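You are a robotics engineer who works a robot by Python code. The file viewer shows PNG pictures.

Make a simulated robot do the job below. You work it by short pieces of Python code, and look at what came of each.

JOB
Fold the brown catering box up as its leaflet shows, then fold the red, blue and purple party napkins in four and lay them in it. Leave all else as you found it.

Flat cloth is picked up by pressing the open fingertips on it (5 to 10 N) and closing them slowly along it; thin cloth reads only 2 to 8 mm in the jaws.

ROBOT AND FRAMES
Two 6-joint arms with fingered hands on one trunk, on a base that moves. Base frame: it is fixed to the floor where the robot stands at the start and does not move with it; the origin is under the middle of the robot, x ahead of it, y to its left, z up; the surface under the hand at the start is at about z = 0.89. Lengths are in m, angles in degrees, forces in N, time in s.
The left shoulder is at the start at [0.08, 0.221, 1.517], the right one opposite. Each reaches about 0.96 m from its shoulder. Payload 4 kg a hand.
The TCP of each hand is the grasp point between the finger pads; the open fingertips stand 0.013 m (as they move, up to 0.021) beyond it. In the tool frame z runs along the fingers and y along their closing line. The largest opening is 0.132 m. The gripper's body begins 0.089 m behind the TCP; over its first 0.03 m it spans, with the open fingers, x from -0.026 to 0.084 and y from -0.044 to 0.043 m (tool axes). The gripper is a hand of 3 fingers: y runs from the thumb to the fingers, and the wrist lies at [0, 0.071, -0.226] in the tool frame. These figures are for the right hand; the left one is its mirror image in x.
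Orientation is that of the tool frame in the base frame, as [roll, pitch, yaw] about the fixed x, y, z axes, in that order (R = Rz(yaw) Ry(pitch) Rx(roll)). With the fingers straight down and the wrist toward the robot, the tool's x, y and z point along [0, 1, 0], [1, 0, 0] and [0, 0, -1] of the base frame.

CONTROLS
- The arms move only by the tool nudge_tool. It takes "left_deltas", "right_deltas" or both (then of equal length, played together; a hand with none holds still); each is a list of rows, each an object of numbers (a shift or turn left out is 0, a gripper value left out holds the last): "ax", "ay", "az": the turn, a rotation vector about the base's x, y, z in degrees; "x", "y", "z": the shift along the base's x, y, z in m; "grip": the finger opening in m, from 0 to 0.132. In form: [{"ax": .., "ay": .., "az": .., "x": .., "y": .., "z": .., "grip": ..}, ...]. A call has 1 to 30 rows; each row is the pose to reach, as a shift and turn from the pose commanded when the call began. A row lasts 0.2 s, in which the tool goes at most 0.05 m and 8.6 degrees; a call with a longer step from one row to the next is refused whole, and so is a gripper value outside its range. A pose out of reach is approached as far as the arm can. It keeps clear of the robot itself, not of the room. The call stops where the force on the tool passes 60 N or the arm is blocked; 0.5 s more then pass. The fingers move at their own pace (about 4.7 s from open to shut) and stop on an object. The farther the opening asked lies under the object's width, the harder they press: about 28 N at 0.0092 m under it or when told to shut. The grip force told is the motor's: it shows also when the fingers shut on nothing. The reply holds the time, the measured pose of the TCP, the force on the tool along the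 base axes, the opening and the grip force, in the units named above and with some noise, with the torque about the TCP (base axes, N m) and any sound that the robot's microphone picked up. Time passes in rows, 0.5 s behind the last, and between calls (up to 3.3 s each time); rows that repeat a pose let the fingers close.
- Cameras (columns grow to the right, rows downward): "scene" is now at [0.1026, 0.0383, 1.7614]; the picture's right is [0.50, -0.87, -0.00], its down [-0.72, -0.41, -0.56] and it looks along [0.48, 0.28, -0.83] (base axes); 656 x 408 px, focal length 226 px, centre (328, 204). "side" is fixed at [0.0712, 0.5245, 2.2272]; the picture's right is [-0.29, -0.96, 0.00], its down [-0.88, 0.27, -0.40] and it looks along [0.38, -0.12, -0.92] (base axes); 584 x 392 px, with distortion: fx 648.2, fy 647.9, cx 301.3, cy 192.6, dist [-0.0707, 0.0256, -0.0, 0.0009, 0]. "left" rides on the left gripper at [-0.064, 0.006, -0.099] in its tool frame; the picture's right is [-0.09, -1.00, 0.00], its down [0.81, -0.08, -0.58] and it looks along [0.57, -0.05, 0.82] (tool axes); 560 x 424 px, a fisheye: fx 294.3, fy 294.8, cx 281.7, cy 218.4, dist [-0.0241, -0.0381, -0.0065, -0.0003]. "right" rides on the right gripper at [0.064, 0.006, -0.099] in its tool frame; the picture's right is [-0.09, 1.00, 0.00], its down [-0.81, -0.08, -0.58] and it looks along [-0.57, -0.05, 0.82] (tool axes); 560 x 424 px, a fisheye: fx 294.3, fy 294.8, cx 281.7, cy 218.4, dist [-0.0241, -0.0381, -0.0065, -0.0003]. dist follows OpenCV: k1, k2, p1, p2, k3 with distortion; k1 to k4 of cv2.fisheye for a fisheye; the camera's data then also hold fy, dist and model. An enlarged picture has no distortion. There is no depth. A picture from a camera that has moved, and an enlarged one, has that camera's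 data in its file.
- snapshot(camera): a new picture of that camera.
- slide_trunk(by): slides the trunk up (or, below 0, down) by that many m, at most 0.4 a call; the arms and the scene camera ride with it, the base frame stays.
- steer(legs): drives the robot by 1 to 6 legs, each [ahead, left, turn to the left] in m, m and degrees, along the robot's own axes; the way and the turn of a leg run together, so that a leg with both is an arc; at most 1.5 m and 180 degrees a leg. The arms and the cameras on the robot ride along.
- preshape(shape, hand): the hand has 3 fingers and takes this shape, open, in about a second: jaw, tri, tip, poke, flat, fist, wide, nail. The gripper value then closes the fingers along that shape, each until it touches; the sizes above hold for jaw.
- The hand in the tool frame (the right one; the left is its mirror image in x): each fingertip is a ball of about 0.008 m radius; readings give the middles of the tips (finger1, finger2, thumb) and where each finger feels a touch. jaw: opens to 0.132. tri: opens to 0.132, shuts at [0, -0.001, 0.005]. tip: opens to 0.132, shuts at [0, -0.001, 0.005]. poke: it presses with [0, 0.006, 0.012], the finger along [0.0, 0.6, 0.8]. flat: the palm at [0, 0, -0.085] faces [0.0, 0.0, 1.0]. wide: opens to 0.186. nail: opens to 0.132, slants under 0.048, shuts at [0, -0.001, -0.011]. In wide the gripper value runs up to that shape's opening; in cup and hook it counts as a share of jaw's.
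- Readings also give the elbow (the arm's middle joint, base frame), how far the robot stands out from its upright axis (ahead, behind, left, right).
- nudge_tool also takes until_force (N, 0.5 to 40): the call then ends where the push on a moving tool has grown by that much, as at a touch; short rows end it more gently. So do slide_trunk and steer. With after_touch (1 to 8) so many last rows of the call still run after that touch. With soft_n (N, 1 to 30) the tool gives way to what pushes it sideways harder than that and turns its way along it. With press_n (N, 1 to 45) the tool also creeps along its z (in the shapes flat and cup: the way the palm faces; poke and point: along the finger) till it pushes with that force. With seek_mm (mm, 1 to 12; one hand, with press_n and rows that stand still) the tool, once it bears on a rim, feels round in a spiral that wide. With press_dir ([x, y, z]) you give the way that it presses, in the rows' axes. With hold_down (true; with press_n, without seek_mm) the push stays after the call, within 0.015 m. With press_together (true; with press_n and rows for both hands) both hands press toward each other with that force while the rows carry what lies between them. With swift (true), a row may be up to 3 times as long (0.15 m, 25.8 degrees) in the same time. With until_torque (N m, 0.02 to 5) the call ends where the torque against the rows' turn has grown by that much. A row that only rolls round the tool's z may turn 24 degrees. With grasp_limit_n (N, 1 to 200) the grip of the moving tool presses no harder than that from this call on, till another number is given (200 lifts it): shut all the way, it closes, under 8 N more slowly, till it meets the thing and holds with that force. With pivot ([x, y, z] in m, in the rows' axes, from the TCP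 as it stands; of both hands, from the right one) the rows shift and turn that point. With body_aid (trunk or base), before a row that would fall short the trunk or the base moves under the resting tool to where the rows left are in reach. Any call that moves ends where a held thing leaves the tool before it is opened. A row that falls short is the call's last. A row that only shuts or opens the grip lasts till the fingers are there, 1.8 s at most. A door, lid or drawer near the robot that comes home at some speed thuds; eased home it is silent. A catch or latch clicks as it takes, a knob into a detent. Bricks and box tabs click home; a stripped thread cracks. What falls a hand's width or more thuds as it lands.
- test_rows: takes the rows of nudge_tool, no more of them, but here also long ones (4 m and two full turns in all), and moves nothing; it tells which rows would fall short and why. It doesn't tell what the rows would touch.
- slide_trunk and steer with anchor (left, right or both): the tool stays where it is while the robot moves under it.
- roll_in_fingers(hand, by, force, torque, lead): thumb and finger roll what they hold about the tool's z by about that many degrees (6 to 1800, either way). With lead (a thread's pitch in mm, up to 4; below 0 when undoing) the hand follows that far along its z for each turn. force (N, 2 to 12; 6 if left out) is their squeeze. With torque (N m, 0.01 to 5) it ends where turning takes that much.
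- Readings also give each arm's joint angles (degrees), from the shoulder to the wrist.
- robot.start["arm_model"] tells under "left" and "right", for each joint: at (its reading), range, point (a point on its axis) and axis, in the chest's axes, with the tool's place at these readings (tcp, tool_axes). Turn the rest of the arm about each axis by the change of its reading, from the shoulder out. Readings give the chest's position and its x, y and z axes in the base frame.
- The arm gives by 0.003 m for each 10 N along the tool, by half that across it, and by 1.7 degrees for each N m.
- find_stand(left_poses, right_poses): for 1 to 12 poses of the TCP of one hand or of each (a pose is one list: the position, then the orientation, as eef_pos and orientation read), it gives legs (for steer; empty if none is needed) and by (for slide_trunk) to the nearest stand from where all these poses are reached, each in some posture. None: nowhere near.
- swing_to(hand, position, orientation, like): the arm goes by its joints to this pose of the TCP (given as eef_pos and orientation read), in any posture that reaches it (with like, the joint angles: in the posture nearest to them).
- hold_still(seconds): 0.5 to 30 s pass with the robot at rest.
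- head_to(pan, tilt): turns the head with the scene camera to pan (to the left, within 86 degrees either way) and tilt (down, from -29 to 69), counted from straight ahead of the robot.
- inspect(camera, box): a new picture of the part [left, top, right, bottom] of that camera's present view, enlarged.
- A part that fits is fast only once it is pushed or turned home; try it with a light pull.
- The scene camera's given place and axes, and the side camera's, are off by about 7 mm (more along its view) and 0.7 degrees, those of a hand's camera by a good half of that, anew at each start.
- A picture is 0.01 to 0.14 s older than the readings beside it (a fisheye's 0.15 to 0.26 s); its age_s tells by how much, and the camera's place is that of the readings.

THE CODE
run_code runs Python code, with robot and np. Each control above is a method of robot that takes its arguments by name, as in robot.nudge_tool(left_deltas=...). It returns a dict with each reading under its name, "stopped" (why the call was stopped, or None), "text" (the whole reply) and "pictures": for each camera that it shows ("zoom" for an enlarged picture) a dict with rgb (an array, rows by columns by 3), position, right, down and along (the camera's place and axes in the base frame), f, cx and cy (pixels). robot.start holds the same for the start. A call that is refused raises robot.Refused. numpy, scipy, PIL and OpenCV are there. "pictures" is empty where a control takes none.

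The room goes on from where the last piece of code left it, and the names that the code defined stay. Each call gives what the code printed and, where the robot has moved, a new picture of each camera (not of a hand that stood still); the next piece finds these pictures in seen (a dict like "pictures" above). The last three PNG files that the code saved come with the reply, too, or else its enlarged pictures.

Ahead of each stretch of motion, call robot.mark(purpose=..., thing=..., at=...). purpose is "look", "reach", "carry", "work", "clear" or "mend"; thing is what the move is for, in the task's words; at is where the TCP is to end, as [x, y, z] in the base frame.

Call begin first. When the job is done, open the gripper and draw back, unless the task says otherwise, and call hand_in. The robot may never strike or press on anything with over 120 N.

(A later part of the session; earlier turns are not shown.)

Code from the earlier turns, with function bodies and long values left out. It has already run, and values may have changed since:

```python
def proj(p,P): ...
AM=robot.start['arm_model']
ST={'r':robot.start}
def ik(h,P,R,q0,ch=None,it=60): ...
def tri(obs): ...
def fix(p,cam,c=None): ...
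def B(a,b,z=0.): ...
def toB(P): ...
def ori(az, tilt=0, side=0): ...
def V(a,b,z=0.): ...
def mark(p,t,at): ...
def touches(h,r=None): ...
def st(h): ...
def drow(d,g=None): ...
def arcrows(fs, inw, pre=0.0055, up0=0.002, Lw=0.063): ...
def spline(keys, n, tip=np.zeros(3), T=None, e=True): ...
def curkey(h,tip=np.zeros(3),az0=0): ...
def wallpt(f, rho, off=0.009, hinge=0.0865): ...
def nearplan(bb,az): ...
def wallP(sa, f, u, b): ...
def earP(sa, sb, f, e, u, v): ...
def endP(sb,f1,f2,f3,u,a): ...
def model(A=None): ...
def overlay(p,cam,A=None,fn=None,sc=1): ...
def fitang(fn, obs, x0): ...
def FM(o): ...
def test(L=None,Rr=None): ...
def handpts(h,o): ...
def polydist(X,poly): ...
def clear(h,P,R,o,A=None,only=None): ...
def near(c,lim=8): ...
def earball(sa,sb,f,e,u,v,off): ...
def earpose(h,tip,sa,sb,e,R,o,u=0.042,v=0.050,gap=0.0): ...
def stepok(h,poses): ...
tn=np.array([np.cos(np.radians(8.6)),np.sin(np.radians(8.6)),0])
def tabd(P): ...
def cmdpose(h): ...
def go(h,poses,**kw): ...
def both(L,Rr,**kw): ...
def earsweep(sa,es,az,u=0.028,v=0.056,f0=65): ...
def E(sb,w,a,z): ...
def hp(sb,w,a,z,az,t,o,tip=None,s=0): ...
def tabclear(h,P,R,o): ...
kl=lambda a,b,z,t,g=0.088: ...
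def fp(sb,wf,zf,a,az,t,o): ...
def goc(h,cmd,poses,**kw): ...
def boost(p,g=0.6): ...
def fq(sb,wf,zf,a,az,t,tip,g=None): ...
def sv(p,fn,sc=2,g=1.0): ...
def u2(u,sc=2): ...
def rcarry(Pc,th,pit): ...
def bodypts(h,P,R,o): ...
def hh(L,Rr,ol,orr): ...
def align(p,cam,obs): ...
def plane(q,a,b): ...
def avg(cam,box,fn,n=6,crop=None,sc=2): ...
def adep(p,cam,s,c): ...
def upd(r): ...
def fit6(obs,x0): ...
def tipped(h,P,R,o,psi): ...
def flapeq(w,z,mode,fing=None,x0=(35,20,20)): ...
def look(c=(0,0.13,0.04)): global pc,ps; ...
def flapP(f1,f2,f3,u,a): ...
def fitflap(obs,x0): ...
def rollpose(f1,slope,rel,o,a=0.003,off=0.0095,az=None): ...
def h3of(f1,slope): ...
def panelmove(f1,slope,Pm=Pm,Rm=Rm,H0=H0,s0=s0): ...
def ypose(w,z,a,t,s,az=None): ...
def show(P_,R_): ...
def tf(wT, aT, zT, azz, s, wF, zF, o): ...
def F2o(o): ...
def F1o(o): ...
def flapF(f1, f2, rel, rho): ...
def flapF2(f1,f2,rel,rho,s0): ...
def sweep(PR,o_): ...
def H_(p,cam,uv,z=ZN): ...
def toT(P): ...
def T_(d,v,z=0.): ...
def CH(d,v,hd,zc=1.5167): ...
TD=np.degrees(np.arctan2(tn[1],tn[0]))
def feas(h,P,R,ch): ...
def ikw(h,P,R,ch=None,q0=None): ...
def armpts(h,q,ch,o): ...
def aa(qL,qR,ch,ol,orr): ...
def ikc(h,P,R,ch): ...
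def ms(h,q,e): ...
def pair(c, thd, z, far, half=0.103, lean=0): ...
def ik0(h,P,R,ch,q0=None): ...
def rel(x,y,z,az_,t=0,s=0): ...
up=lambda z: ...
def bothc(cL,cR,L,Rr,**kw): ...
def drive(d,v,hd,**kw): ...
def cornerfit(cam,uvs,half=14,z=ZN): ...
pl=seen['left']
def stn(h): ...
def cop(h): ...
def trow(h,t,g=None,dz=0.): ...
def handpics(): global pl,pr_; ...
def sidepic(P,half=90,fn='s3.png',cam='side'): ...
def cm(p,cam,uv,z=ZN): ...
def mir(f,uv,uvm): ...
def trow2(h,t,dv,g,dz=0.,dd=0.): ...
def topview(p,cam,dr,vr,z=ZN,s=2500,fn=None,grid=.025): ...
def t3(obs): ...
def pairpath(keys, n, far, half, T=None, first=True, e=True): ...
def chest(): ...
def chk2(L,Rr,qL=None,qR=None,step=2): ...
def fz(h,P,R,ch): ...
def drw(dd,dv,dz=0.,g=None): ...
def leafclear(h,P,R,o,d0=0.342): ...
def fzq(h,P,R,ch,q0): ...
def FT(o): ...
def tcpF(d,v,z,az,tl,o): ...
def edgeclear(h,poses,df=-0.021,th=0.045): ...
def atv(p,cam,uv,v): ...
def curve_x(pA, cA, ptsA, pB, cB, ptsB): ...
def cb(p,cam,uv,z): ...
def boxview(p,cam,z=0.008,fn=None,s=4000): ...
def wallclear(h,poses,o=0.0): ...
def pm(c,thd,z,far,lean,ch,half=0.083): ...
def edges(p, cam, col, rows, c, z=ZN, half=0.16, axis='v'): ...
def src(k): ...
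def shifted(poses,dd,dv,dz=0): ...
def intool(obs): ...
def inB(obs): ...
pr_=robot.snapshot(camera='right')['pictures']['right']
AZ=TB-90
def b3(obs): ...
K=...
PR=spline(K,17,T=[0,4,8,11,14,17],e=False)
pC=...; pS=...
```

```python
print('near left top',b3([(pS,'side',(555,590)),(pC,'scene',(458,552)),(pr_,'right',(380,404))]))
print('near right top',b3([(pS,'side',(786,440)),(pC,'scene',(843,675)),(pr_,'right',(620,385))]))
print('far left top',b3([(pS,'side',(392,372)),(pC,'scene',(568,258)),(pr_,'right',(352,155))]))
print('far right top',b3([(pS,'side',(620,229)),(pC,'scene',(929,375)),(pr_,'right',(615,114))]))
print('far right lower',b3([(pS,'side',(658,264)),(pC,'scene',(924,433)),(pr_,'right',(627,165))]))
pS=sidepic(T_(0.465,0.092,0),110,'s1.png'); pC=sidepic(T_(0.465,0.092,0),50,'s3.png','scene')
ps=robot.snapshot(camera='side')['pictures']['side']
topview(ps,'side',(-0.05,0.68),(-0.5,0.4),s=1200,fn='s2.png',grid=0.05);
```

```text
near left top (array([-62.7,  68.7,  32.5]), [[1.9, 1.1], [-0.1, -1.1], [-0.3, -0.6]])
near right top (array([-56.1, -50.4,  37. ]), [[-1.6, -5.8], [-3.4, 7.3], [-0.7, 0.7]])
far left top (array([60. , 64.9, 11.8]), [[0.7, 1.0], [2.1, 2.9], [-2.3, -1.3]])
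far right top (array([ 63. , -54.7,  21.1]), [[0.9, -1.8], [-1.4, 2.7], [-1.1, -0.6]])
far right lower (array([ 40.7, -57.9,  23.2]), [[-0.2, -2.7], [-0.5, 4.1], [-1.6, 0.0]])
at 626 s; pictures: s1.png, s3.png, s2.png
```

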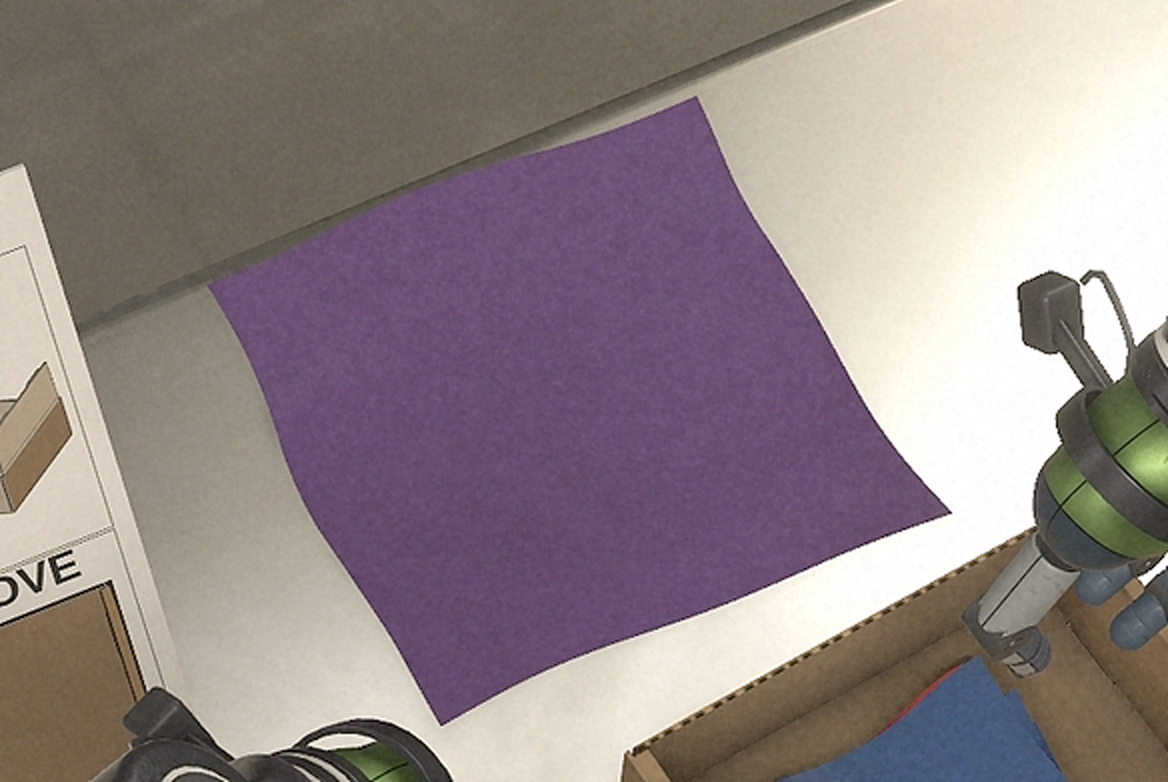

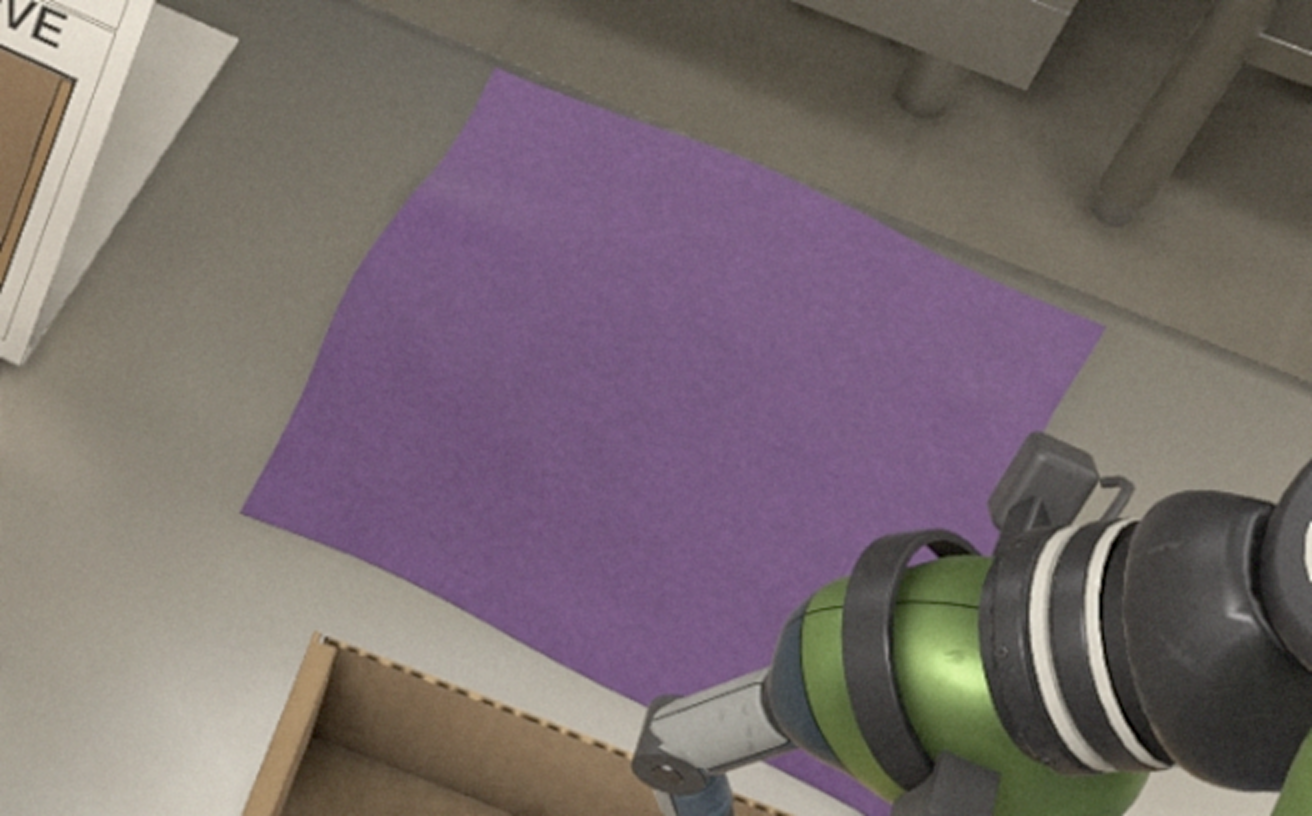

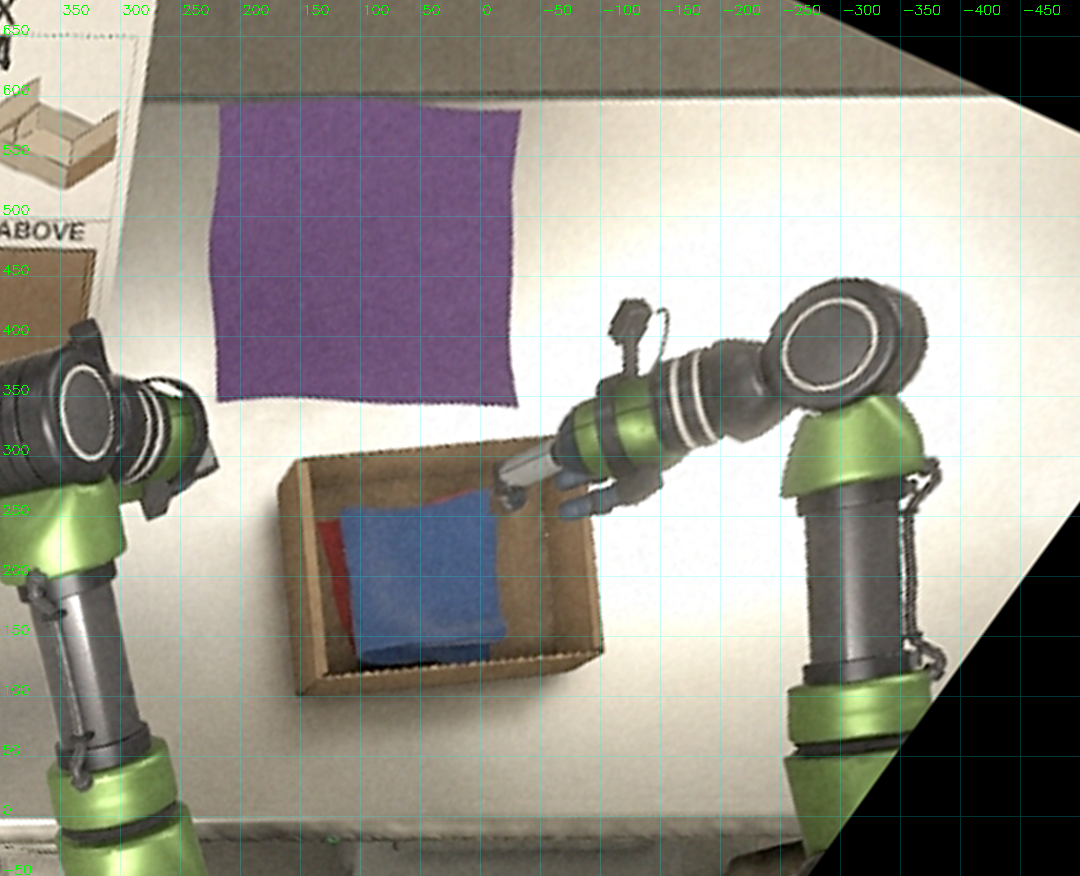

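```python
import re
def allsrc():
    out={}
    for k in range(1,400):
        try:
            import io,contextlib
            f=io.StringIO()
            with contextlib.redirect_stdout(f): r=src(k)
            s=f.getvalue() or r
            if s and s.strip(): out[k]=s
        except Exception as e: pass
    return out
SS=allsrc(); print(len(SS),max(SS))
for k,s in SS.items():
    if 'blue napkin' in s and 'mark(' in s: print(k,re.findall(r"mark\('(\w+)'",s),len(s))
```

```text
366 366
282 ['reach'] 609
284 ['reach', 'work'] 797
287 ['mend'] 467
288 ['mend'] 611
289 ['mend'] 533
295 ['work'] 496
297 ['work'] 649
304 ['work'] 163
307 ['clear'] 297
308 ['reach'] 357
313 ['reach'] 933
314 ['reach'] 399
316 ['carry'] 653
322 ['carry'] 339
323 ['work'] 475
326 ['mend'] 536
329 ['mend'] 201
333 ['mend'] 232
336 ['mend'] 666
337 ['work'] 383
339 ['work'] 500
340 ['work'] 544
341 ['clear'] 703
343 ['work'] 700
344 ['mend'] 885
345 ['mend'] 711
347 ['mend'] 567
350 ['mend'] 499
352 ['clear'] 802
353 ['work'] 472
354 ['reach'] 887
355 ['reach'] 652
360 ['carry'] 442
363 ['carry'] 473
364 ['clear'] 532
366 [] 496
at 626 s; pictures: none, as the robot has not moved
```

```python
for k in [303,304,307,308,312,313,314,316,336,337,339,340,341,343,352,353,354,355]:
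    print('#####',k); print(SS[k][:1200])
```

```text
[Rr[-1]]+U,0,0.058)
tx=robot.test_rows(right_deltas=mkrows(P0,R0,S))['text']; print(tx[:100])
assert 'every row' in tx
mark('reach','blue napkin',Rr[-1][0])
r=drive(-0.3512,0.066,8.5,anchor='right')
k=curkey('right',az0=TD-128); K[0]=k
Rr=spline(K,17,T=[0,7,13.5,17],e=False)
ok=test(None,Rr) and stepok('right',Rr)
if ok:
    r=go('right',Rr); stn('right'); handpics()
    ps=sidepic(T_(-0.02,-0.31,-0.01),half=42,fn='s3.png',cam='scene')
    psd=sidepic(T_(0.02,-0.29,0.0),half=60,fn='s1.png',cam='side')
##### 314
for uv in ((628,720),(600,40)):
    print([cm(pr_,'right',uv,ZT+z).tolist() for z in (-0.036,-0.040,-0.044)])
print(test(None,U),stepok('right',U)); print(edgeclear('right',U,df=-0.0156))
mark('reach','blue napkin',U[-1][0])
r=go('right',U[:8]); stn('right'); handpics()
ps=sidepic(T_(-0.02,-0.31,-0.01),half=42,fn='s3.png',cam='scene')
psd=sidepic(T_(0.02,-0.29,0.0),half=60,fn='s1.png',cam='side')
##### 316
mark('carry','blue napkin',T_(0.15,-0.25,0.29))
r=upd(robot.slide_trunk(by=0.066)); stn('right'); print(r['chest position'])
k=curkey('right',az0=TD-180)
K=[k,(T_(0.047,-0.309,0.18),TD-176,32,0,None),(T_(0.11,-0.295,0.255),TD-168,10,0,None),(T_(0.15,-0.25,0.29),TD-150,0,0,None)]
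Rr=spline(K,17,T=[0,5,11,17])
ok=test(None,Rr) and stepok('right',Rr); Q=chk('right',Rr)
if ok:
    r=go('right',Rr); stn('right'); handpics()
    ps=sidepic(T_(0.15,-0.25,0.17),half=60,fn='s1.png',cam='scene')
    pzl=around('left',T_(0.15,-0.25,0.17),90,None,src=pl); Image.fromarray(cv2.resize(boost(pzl,0.8),None,fx=2,fy=2,interpolation=cv2.INTER_CUBIC)).save('s3.png')
##### 336
VG=-0.368
K=[k,(T_(0.03,VG+0.015,0.28),TD-174,36,0,None),(T_(-0.072,VG,0.255),A,36,0,None),(T_(-0.082,VG,0.19),A,36,0,None),(T_(-0.055,VG,0.125),A,36,0,None),(T_(0.005,VG,0.10),A,34,0,None),(T_(0.045,VG,0.098),A,28,0,None)]
Rr=spline(K,27,e=False); assert test(None,Rr) and stepok('right',Rr)
print([(1000*toT(p[0])).round(0)[[0,2]].tolist() for p in Rr])
mark('mend','blue napkin',Rr[-1][0])
r=go('right',Rr,grasp_limit_n=10); stn('right')
handpics()
ps=sidepic(T_(0.0,VG,0.02),half=50,fn='s3.png',cam='scene')
pzl=around('left',T_(0.0,VG,0.02),35,None,src=pl); Image.fromarray(cv2.resize(boost(pzl,0.7),None,fx=2,fy=2,interpolation=cv2.INTER_CUBIC)).save('s1.png')
##### 337
k=curkey('right',az0=TD-180)
K=[k,(T_(0.08,VG,0.099),A,20,0,None),(T_(0.118,VG,0.10),A,12,0,None)]
Rr=spline(K,8,e=False); assert test(None,Rr) and stepok('right',Rr)
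mark('work','blue napkin',Rr[-1][0])
r=go('right',Rr); stn('right')
handpics()
ps=sidepic(T_(0.03,VG,0.02),half=50,fn='s3.png',cam='scene')
topview(pr_,'right',(-0.1,0.2),(-0.50,-0.24),z=ZT+0.005,fn='s1.png',s=3200);
##### 339
k=curkey('right',az0=TD-180)
K=[k,(T_(0.142,VG,0.102),A,8,0,None)]
Rr=spline(K,5); assert test(None,Rr) and stepok('right',Rr)
mark('work','blue napkin',Rr[-1][0])
r=go('right',Rr); stn('right')
handpics()
ps=sidepic(T_(-0.0,VG,-0.01),half=38,fn='s3.png',cam='scene')
pzl=around('left',T_(0.02,VG,0.02),30,None,src=pl); Image.fromarray(cv2.resize(boost(pzl,0.7),None,fx=2,fy=2,interpolation=cv2.INTER_CUBIC)).save('s2.png')
topview(pr_,'right',(-0.1,0.2),(-0.50,-0.24),z=ZT+0.005,fn='s1.png',s=3200);
##### 340
k=curkey('right',az0=TD-180); V2=-0.371
K=[k,(T_(0.102,-0.369,0.113),A,10,0,None),(T_(0.066,-0.370,0.103),A,15,0,None),(T_(0.032,V2,0.076),A,21,0,None),(T_(0.009,V2,0.048),A,26,0,None),(T_(-0.004,V2,0.032),A,28,0,None)]
Rr=spline(K,18,T=[0,4,7.5,12,15.5,18],e=False); assert test(None,Rr) and stepok('right',Rr)
mark('work','blue napkin',Rr[-1][0])
r=go('right',Rr,grasp_limit_n=6); stn('right')
handpics()
ps=sidepic(T_(0.03,VG,0.0),half=42,fn='s3.png',cam='scene')
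topview(pr_,'right',(-0.1,0.15),(-0.50,-0.24),z=ZT+0.008,fn='s1.png',s=3500);
##### 341
path=[(-0.010,0.024,28,0.005),(-0.016,0.023,27,0.011),(-0.023,0.022,25,0.017),(-0.030,0.022,22,0.023),(-0.036,0.023,19,0.029),(-0.040,0.024,16,0.035),(-0.043,0.025,13,0.041),(-0.045,0.026,10,0.047),(-0.046,0.026,7,0.053),(-0.047,0.026,4,0.059),(-0.047,0.026,1,0.064)]
Rr=[(tcpF(d,V2,z,A,tl,o),ori(A,tl),o) for d,z,tl,o in path]
print([(1000*toT(P+R@np.array([0,-g/2-0.008,0.004]))).round(0)[[0,2]].tolist() for P,R,g in Rr])
assert test(None,Rr) and stepok('right',Rr); chk('right',Rr)
mark('clear','blue napkin',Rr[-1][0])
r=go('right',Rr); stn('right')
handpics()
ps=sidepic(T_(0.03,VG,0.0),half=42,fn='s3.png',cam='scene')
topview(pr_,'right',(-0.1,0.15),(-0.50,-0.24),z=ZT+0.006,fn='s1.png',s=3500);
##### 343
o=0.064; TH=np.array([0,-o/2-0.008,0.0035])
k=curkey('right',TH,az0=TD-180); print((1000*toT(k[0])).round(1),k[1:4])
K=[k,(T_(0.022,-0.348,0.046),A,0,0,None),(T_(0.009,-0.306,0.048),A,0,0,None),(T_(0.005,-0.293,0.035),A,0,0,None),(T_(0.005,-0.295,0.023),A,0,0,None),(T_(0.005,-0.306,0.0215),A,0,0,None),(T_(0.005,-0.318,0.0215),A,0,0,None)]
Rr=spline(K,14,tip=TH,T=[0,2.2,4.8,6.5,8.2,11,14],e=False)
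ok=test(None,Rr) and stepok('right',Rr); chk('right',Rr)
if ok:
    mark('work','blue napkin',Rr[-1][0])
    r=go('right',Rr); stn('right')
    handpics()
    ps=sidepic(T_(0.03,VG,0.0),half=42,fn='s3.png',cam='scene')
    topview(pr_,'right',(-0.1,0.15),(-0.50,-0.24),z=ZT+0.003,fn='s1.png',s=3500);
##### 352
print('bottom inner',t3([(pz,'right',(656,390)),(ps,'scene',(1192,715))]))
path=[(-0.016,-0.4172,0.017,A+7.5,36,0.005),(-0.022,-0.418,0.018,A+7.5,34,0.011),(-0.029,-0.419,0.019,A+7.5,31,0.017),(-0.036,-0.419,0.021,A+7,27,0.023),(-0.042,-0.417,0.023,A+7,23,0.029),(-0.046,-0.413,0.025,A+6,19,0.035),(-0.048,-0.407,0.026,A+6,15,0.041),(-0.049,-0.401,0.027,A+5,11,0.047),(-0.050,-0.397,0.027,A+5,7,0.053),(-0.050,-0.394,0.027,A+5,3,0.059),(-0.050,-0.393,0.027,A+5,0,0.064)]
Rr=[(tcpF(d,v,z,az,tl,o),ori(az,tl),o) for d,v,z,az,tl,o in path]
assert test(None,Rr) and stepok('right',Rr)
mark('clear','blue napkin',Rr[-1][0])
r=go('right',Rr); stn('right')
handpics()
ps=sidepic(T_(0.03,-0.385,0.0),half=42,fn='s3.png',cam='scene')
topview(pr_,'right',(-0.1,0.15),(-0.50,-0.24),z=ZT+0.003,fn='s1.png',s=3500);
##### 353
mark('work','blue napkin',pose('right')[0]-up(0.013)-tn*0.017)
r=upd(robot.nudge_tool(right_deltas=[drw(0,0,-0.005),drw(0,0,-0.010),drw(0,0,-0.012)])); stn('right')
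r=upd(robot.nudge_tool(right_deltas=[drw(0,0),drw(0,0),drw(0,0),drw(0,0)]+[drw(-x,0) for x in (0.003,0.007,0.011,0.015,0.017)],press_n=2.5)); stn('right')
handpics()
ps=sidepic(T_(0.02,-0.385,0.0),half=42,fn='s3.png',cam='scene')
topview(pr_,'right',(-0.1,0.15),(-0.50,-0.24),z=ZT+0.003,fn='s1.png',s=3500);
##### 354
r=upd(robot.nudge_tool(right_deltas=[drw(-0.002,0),drw(-0.004,0)],press_n=2.5))
VG=-0.393; A2=A+8
k=curkey('right',az0=TD-180)
K=[k,(k[0]+up(0.012),A+5,3,0,0.06),(tcpF(-0.074,VG-0.001,0.004,A2,28,0.055),A2,28,0,0.055),(tcpF(-0.070,VG-0.003,-0.013,A2,47,0.055),A2,47,0,0.055),(tcpF(-0.057,VG-0.003,-0.028,A2,55,0.055),A2,55,0,0.055)]
Rr=spline(K,13,T=[0,2,6.5,10.2,13],e=False)
print([(1000*toT(P+R@np.array([0,-(g or 0.064)/2-0.008,0.004]))).round(0).tolist() for P,R,g in Rr])
ok=test(None,Rr) and stepok('right',Rr); chk('right',Rr)
if ok:
    mark('reach','blue napkin',Rr[-1][0])
    r=go('right',Rr); stn('right')
    handpics()
    ps=sidepic(T_(-0.01,-0.385,0.0),half=36,fn='s3.png',cam='scene')
    pz=robot.inspect(camera='right',box=[190,40,400,300])['pictures']['zoom']
    Image.fromarray(cv2.resize(boost(pz,0.6),None,fx=2,fy=2,interpolation=cv2.INTER_CUBIC)).save('s1.png')
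##### 355
path=[(-0.047,-0.033,0.055,7),(-0.037,-0.034,0.055,5),(-0.028,-0.032,0.055,3),(-0.0244,-0.026,0.053,3),(-0.0241,-0.019,0.049,3),(-0.0236,-0.012,0.045,3),(-0.0220,-0.005,0.040,4),(-0.0195,0.001,0.035,5),(-0.0165,0.007,0.030,6)]
U=[(tcpF(d,VG,z,A+y,55,o),ori(A+y,55),o) for d,z,o,y in path]
assert test(None,U) and stepok('right',U)
mark('reach','blue napkin',U[-1][0])
r=go('right',U); stn('right'); handpics()
ps=sidepic(T_(-0.01,-0.385,0.0),half=36,fn='s3.png',cam='scene')
pz=robot.inspect(camera='right',box=[200,40,400,300])['pictures']['zoom']
Image.fromarray(cv2.resize(boost(pz,0.55),None,fx=2,fy=2,interpolation=cv2.INTER_CUBIC)).save('s1.png')
at 626 s; pictures: none, as the robot has not moved
```

```python
pS=sidepic(T_(0.465,0.092,0),110,'s1.png')
PC=np.array([cm(pS,'side',uv) for uv in ((441,725),(951,513),(697,96),(207,285))]); print(PC,PC.mean(0))
qL0=np.array(ST['r']['left_joint angles'],float); qR0=np.array(ST['r']['right_joint angles'],float)
def sweep(h,poses,ch,q):
    out=[]
    for P,R in poses:
        q,e=ik(h,P,R,q,ch); out.append(ms(h,q,e)+'/%d'%q[3])
    return out,q
for zc in (1.517,1.46,1.42,1.38):
    ch=CH(-0.352,-0.274,8.5,zc)
    cp=[(T_(d,v,0.015),ori(TD+135,0)) for d,v in ((0.408,0.033),(0.40,-0.1),(0.39,-0.25),(0.33,-0.36),(0.22,-0.40),(0.108,-0.40))]
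    tr=[(T_(d,v,0.015),ori(TD+az,0)) for d,v,az in ((0.465,-0.012,180),(0.455,-0.15,178),(0.40,-0.28,150),(0.28,-0.34,112),(0.17,-0.342,92),(0.062,-0.342,90))]
    print(zc,'corner',sweep('left',cp,ch,qL0)[0]); print('     trailer',sweep('left',tr,ch,qL0)[0])
    print('     pinch L',sweep('left',[(T_(d,-0.342,0.015),ori(TD+90,0)) for d in (0.248,0.30,0.35)],ch,qL0)[0],'R',sweep('right',[(T_(d,-0.342,0.015),ori(TD-90,0)) for d in (0.082,0.134,0.184)],ch,qR0)[0])
    ch=CH(-0.3505,0.062,8.4,zc)
    for az in (-180,-200,-225):
        cp=[(T_(d,v,0.015),ori(TD+az,0)) for d,v in ((0.408,0.033),(0.40,-0.1),(0.39,-0.25),(0.33,-0.36),(0.22,-0.40),(0.108,-0.40))]
        print('     right here',az,sweep('right',cp,ch,qR0)[0])
print(AM['right']['range'],AM['left']['range'])
```

```text
[[344.2 218.9]
 [339.5 -32.3]
 [587.3 -34.4]
 [592.2 217.9]] [465.8    92.525]
1.517 corner ['NO(elbow)/23', 'NO(elbow)/22', 'NO(elbow)/27', 'NO(elbow)/16', '  7/58', 'NO/81']
     trailer ['NO(elbow)/2', 'NO(elbow)/2', 'NO(elbow)/2', 'NO(elbow)/2', 'NO(elbow)/2', 'NO(elbow)/2']
     pinch L [' 45/47', 'NO(elbow)/7', 'NO(elbow)/7'] R [' 29/96', ' 29/87', ' 30/77']
     right here -180 ['NO(elbow)/22', 'NO(elbow)/14', '  7(elbow)/24', ' 22/45', ' 28/72', ' 35/91']
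     right here -200 ['NO(elbow)/28', 'NO(elbow)/21', 'NO(elbow)/15', 'NO/46', '  0/74', '  9/93']
     right here -225 ['NO(elbow)/2', 'NO(elbow)/10', 'NO(elbow)/24', 'NO/31', 'NO/71', 'NO/93']
1.46 corner ['NO(elbow)/23', ' 31/33', ' 24(elbow)/26', ' 20/42', '  5/70', 'NO/91']
     trailer ['NO(elbow)/2', 'NO(elbow)/2', 'NO(elbow)/15', ' 44/58', ' 35/80', ' 34/99']
     pinch L [' 37/60', ' 37/39', 'NO(elbow)/2'] R [' 22/105', ' 22/96', ' 23/86']
     right here -180 ['NO(elbow)/9', 'NO(elbow)/2', 'NO(elbow)/2', 'NO(elbow)/2', 'NO(elbow)/2', 'NO(elbow)/2']
     right here -200 ['NO(elbow)/8', 'NO(elbow)/28', 'NO/44', 'NO/60', 'NO/83', '  7/102']
     right here -225 ['NO(elbow)/2', 'NO(elbow)/7', 'NO(elbow)/15', 'NO/52', 'NO/81', 'NO/102']
1.42 corner [' 28/30', ' 43/45', ' 32/41', ' 17/51', '  4/76', 'NO/96']
     trailer ['NO(elbow)/2', 'NO(elbow)/23', ' 10/34', ' 40/65', ' 30/86', ' 28/105']
     pinch L [' 32/67', ' 37/50', 'NO(elbow)/15'] R [' 17/110', ' 17/102', ' 18/92']
     right here -180 ['NO(elbow)/29', 'NO/52', '  2/55', ' 15/66', ' 22/87', ' 27/106']
     right here -200 ['NO(elbow)/7', 'NO(elbow)/2', 'NO(elbow)/2', 'NO(elbow)/2', 'NO(elbow)/2', 'NO(elbow)/2']
     right here -225 ['NO(elbow)/23', 'NO(elbow)/27', 'NO/30', 'NO/60', 'NO/87', 'NO/107']
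1.38 corner [' 40/42', ' 41/53', ' 28/50', ' 15/58', '  3/81', 'NO/101']
     trailer ['NO(elbow)/22', 'NO(elbow)/26', '  7/44', ' 37/71', ' 25/91', ' 23/109']
     pinch L [' 27/73', ' 31/57', ' 30/32'] R [' 11/115', ' 12/106', ' 13/97']
     right here -180 ['NO/41', 'NO/59', '  1/62', ' 13/72', ' 20/92', ' 25/111']
     right here -200 ['NO(elbow)/13', 'NO/52', 'NO/60', 'NO/72', 'NO/94', '  5/113']
     right here -225 ['NO(elbow)/15', 'NO(elbow)/10', 'NO/44', 'NO/66', 'NO/92', 'NO/112']
[[-107.0, 107.0], [-66.0, 124.0], [0.0, 0.0], [2.0, 147.0], [-164.0, 164.0], [-115.0, 115.0], [-172.0, 172.0]] [[-107.0, 107.0], [-66.0, 124.0], [0.0, 0.0], [2.0, 147.0], [-164.0, 164.0], [-115.0, 115.0], [-172.0, 172.0]]
at 626 s; pictures: s1.png
```

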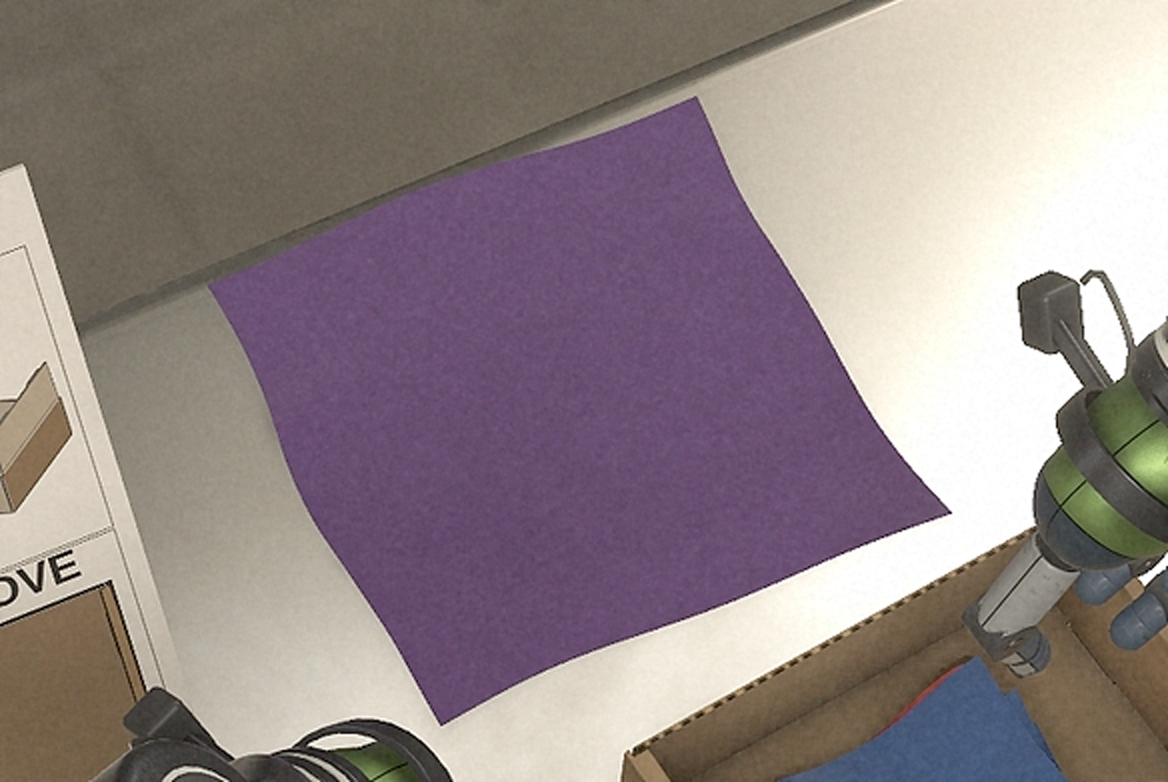

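```python
seedL=np.array([0,10,0,60,60,-80,100.]); 
for zc in (1.44,1.42,1.40):
  for az in (115,120,128):
    ch=CH(-0.352,-0.274,8.5,zc); q=qL0.copy(); 
    pre=[(T_(0.18+0.216*t,-0.006+0.046*t,0.216+zc-1.583+(0.015-0.216-zc+1.583)*t),ori(TD+110+(az-110)*t,0)) for t in np.linspace(0,1,6)]
    o,q=sweep('left',pre,ch,q)
    cp=[(T_(d,v,0.015),ori(TD+az,0)) for d,v in ((0.39,-0.1),(0.375,-0.25),(0.32,-0.35),(0.22,-0.385),(0.115,-0.39))]
    o2,q=sweep('left',cp,ch,q); print(zc,az,o,o2,q.round(0))
ch=CH(-0.352,-0.274,8.5,1.583)
for sd in (0,15,25,-15,-25):
    print(sd,sweep('right',[(T_(0.13,-0.58,0.24),ori(TD-90,0,sd)),(T_(0.16,-0.58,0.24),ori(TD-100,0,sd)),(T_(0.16,-0.58,0.24),ori(TD-110,0,sd))],ch,qR0)[0],ori(TD-90,0,sd)[:,2]@tn)
```

```text
1.44 115 ['  9/101', ' 14/90', ' 18/79', ' 24/65', ' 32/47', 'NO(elbow)/7'] ['NO(elbow)/18', 'NO(elbow)/15', 'NO(elbow)/16', 'NO/68', 'NO/91'] [ -37.   14.    0.   91.   19.  -70. -172.]
1.44 120 ['  9/101', ' 14/91', ' 19/79', ' 26/66', ' 34/49', 'NO(elbow)/17'] [' 34/36', ' 35/37', ' 37/49', ' 24/74', ' 15/93'] [-38.  11.   0.  93.  15. -68. 157.]
1.44 128 ['  9/101', ' 15/91', ' 21/80', ' 28/68', ' 37/52', ' 21(elbow)/23'] [' 39/41', ' 39/41', ' 27/51', ' 15/75', '  5/94'] [-39.  11.   0.  94.   9. -66. 166.]
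1.42 115 ['  9/101', ' 13/91', ' 17/80', ' 23/67', ' 29/50', 'NO(elbow)/12'] ['NO(elbow)/21', 'NO(elbow)/28', 'NO/34', 'NO/71', 'NO/94'] [ -37.   14.    0.   94.   19.  -73. -172.]
1.42 120 ['  9/101', ' 14/91', ' 18/81', ' 24/68', ' 31/52', ' 20(elbow)/22'] [' 40/42', ' 40/42', ' 35/53', ' 23/76', ' 14/96'] [-38.  12.   0.  96.  15. -71. 158.]
1.42 128 ['  9/101', ' 15/92', ' 20/81', ' 27/70', ' 34/55', ' 30/32'] [' 44/46', ' 38/46', ' 25/55', ' 14/78', '  5/96'] [-39.  11.   0.  97.   9. -69. 167.]
1.4 115 ['  9/101', ' 13/91', ' 16/81', ' 21/69', ' 27/53', ' 24(elbow)/26'] [' 39/44', ' 43/45', ' 39/55', ' 27/78', ' 18/98'] [-37.  13.   0.  98.  18. -75. 153.]
1.4 120 ['  9/101', ' 13/92', ' 18/82', ' 23/70', ' 29/55', ' 30/32'] [' 41/47', ' 45/47', ' 33/57', ' 22/79', ' 13/98'] [-38.  12.   0.  99.  15. -74. 158.]
1.4 128 ['  9/101', ' 14/92', ' 19/82', ' 25/71', ' 32/58', ' 36/38'] [' 45/51', ' 36/50', ' 24/59', ' 13/80', '  4/99'] [-39.  12.   0.  99.   9. -72. 167.]
0 ['NO/106', 'NO/102', '  3/105'] 0.0
15 ['NO/115', '  7/112', ' 13/115'] 0.2588190451025207
25 ['  6/119', ' 15/117', ' 22/119'] 0.42261826174069944
-15 ['NO/94', 'NO/89', 'NO/92'] -0.2588190451025207
-25 ['NO/84', 'NO/79', 'NO/81'] -0.42261826174069944
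at 626 s; pictures: none, as the robot has not moved
```

```python
AZP=TD+122; OP=0.108
cpt=np.array([0.3985,0.0395]); yv=np.array([np.cos(np.radians(122)),np.sin(np.radians(122))])
print('fingers',cpt+yv*(OP/2+0.008),'thumb',cpt-yv*(OP/2+0.008))
mark('reach','purple napkin',T_(cpt[0],cpt[1],0.035))
r=drive(-0.352,-0.274,8.5); stn('left'); stn('right')
kL=curkey('left',az0=TD+110); kR=curkey('right',az0=TD-90)
L=spline([kL,(T_(cpt[0]-0.004,cpt[1],0.218),AZP,-0.5,0,OP)],12)
Rr=spline([kR,(T_(0.165,-0.58,0.262),TD-100,0,20,0.026)],12)
ok=test(L,Rr) and stepok('left',L) and stepok('right',Rr); QL,QR=chk2(L,Rr)
if ok:
    r=both(L,Rr); stn('left'); stn('right'); print(r['chest position'],r['stands out'])
    handpics()
```

```text
fingers [0.3656 0.0921] thumb [ 0.4314 -0.0131]
leg [-0.001 -0.336] 0.1
t 628.9 None at [-0.3536 -0.2693  0.    ] 8.3
  left t 628.9 None tcp [178.2  -5.3 216.7] tips [[181.5, 19.9, 210.3], [159.7, 11.4, 210.0], [186.9, -28.4, 214.5]] 
     touch [] F [ 0.9 -0.8  2.2] open 0.0299 gf 0.1
  right t 628.9 None tcp [ 209.1 -323.9  159.8] tips [[222.6, -343.3, 153.7], [198.7, -344.7, 153.0], [207.1, -303.2, 157.1]] 
     touch [] F [ 0.4 -0.3 -0.5] open 0.0244 gf 0.0
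left max step [0.024 1.446] 12
right max step [0.03  2.813] 12
left bad [] min margin 11.4 end [ 13.  49.  42.  38. -79. 105.]
right bad [] min margin 8.5 end [  22.    5.  117.   45. -107.   90.]
[(212, 'th0.0', 'th2.0'), (261, 'th0.0', 'th2.0'), (322, 'upper', 'upper'), (322, 'upper', 'upper'), (322, 'upper', 'upper'), (322, 'upper', 'upper')]
  left t 631.8 None tcp [394.9  41.  217.7] tips [[372.7, 99.8, 213.0], [351.8, 87.0, 213.5], [428.3, -12.6, 212.6]] 
     touch [] F [ 0.4 -1.2  2.4] open 0.109 gf 0.0
  right t 631.8 None tcp [ 164.7 -578.8  262. ] tips [[174.0, -601.4, 261.1], [150.8, -598.2, 253.5], [170.4, -557.7, 258.3]] 
     touch [] F [ 0.2  0.2 -0.7] open 0.0261 gf 0.0
[0.0531, -0.2645, 1.5832] [0.83, 0.29, 0.44, 0.42]
at 632 s; pictures: scene, right, left, side, s1.png, s2.png
```

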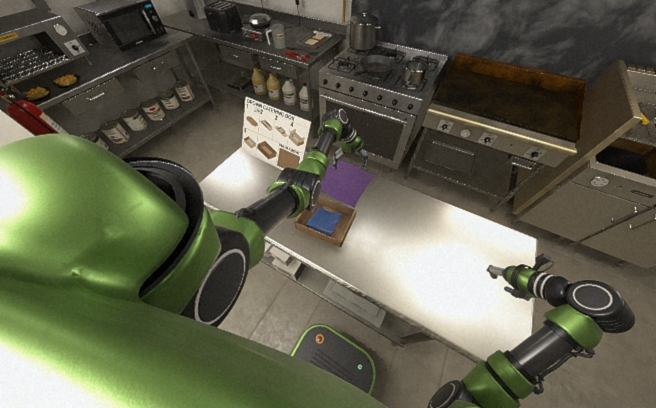

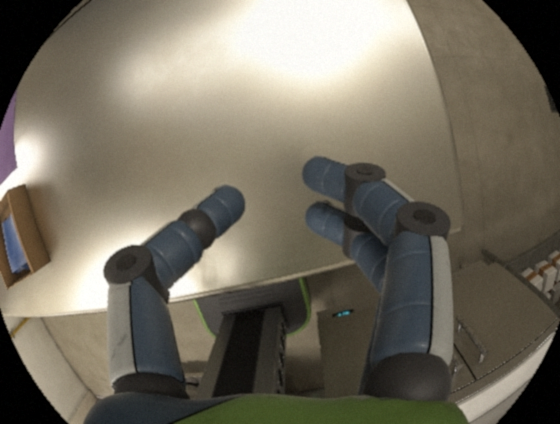

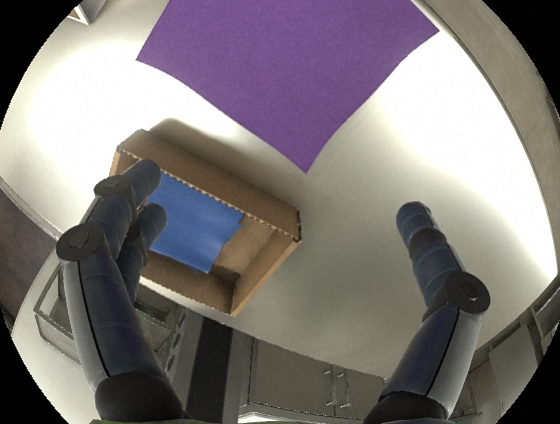

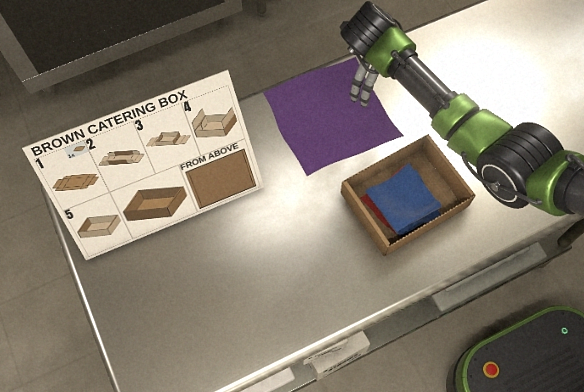

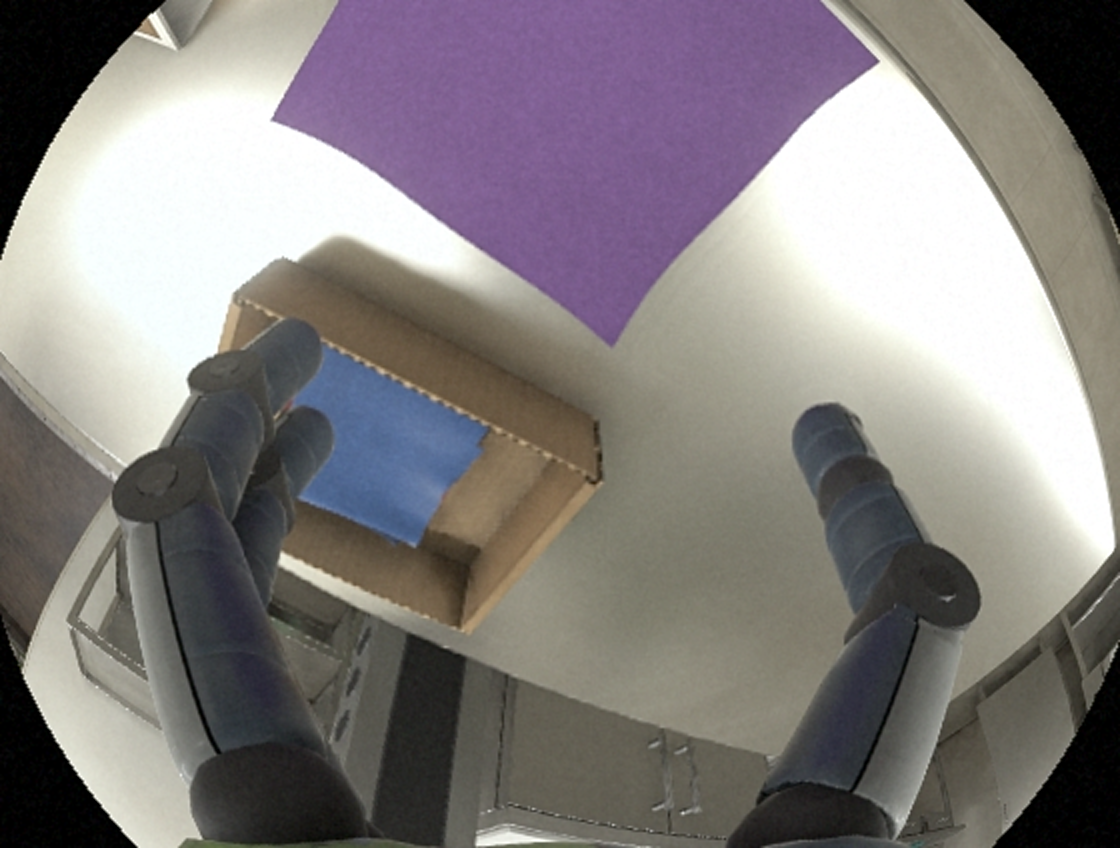

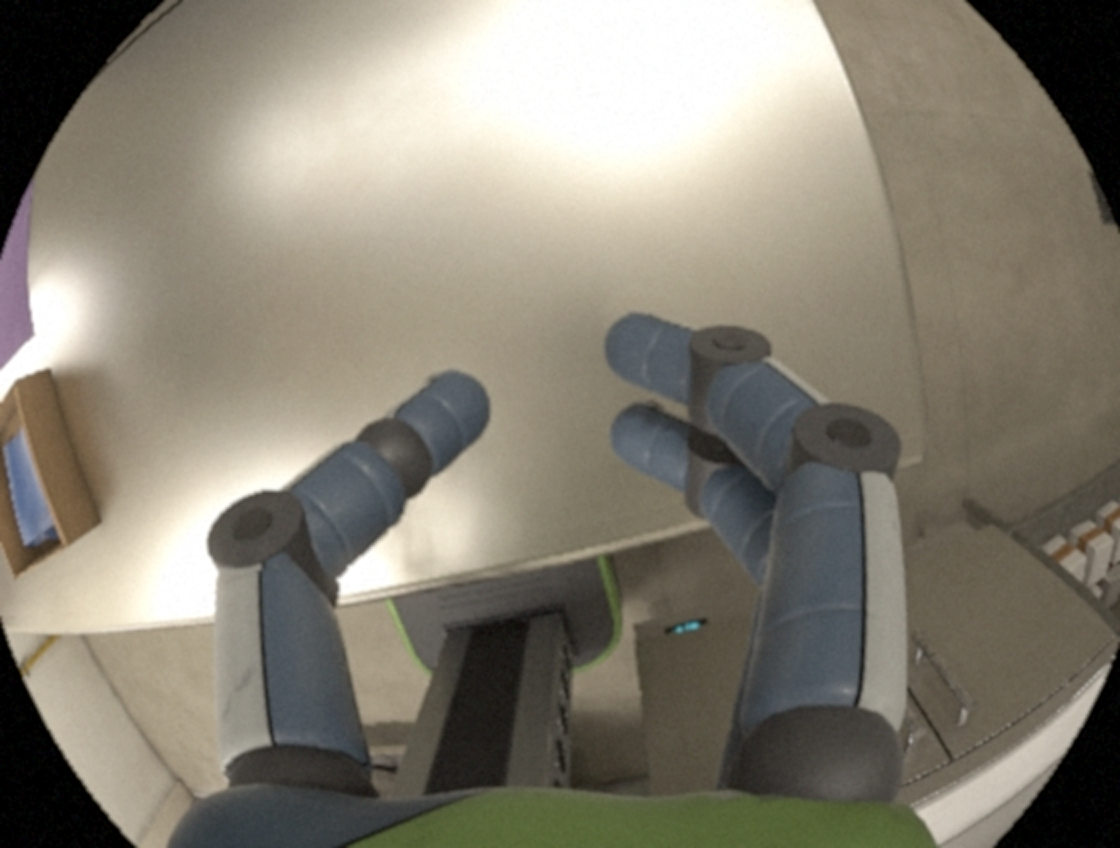

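```python
print([cm(pl,'left',uv).tolist() for uv in ((271,120),(612,347),(879,62))])
tL=T_(0.402,0.043,0.0168)
mark('reach','purple napkin',tL)
r=upd(robot.slide_trunk(by=-0.18)); stn('left'); stn('right'); print(r['chest position'],r['left_elbow'],r['right_elbow'])
L=spline([curkey('left',az0=AZP),(tL,AZP,0,0,None)],4)
assert test(L)
r=go('left',L); stn('left')
BASE={h:(np.array(r[h+'_ft_force']),np.array(r[h+'_moment'])) for h in ('left','right')}
mark('work','purple napkin',tL-up(0.003))
r=upd(robot.nudge_tool(left_deltas=[dict(z=0.0)]*6,press_n=4)); stn('left'); cop('left'); print(curkey('left')[1:4])
handpics()
```

```text
[[344.1, 215.4], [339.9, -33.6], [586.1, -35.6]]
  left t 634.4 None tcp [394.6  40.2  38.1] tips [[372.3, 99.0, 33.4], [351.4, 86.2, 33.9], [428.1, -13.3, 33.0]] 
     touch [] F [ 0.8 -1.1  2.9] open 0.109 gf 0.1
  right t 634.4 None tcp [ 165.4 -579.1   83. ] tips [[174.8, -601.8, 82.2], [151.6, -598.5, 74.5], [171.2, -558.0, 79.2]] 
     touch [] F [-0.1 -0.4 -0.4] open 0.0261 gf 0.1
[0.0528, -0.2645, 1.4028] [0.376, 0.077, 1.178] [0.227, -0.489, 1.032]
  left t 635.8 None tcp [402.7  43.7  16.3] tips [[380.6, 102.4, 10.8], [359.7, 89.6, 11.1], [436.1, -10.0, 12.1]] 
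     touch [] F [ 0.2 -1.2  3.2] open 0.109 gf 0.0
  left t 637.2 None tcp [402.   43.3  14.4] tips [[379.8, 102.0, 8.9], [358.9, 89.3, 9.2], [435.4, -10.4, 10.2]] 
     touch [] F [ 0.8 -1.1  2.8] open 0.109 gf 0.2
     left F tool [-0.6 -0.2  0.4] M [-0.029  0.08   0.02 ] cop y -79.9 tips [[-0.0122, 0.0616, 0.0054], [0.0123, 0.0618, 0.005], [0.0, -0.0632, 0.0043]]
(np.float64(130.49965093450405), np.float64(0.09999939076516123), np.float64(-0.200000304615332))
at 637 s; pictures: scene, right, left, side, s1.png, s2.png
```

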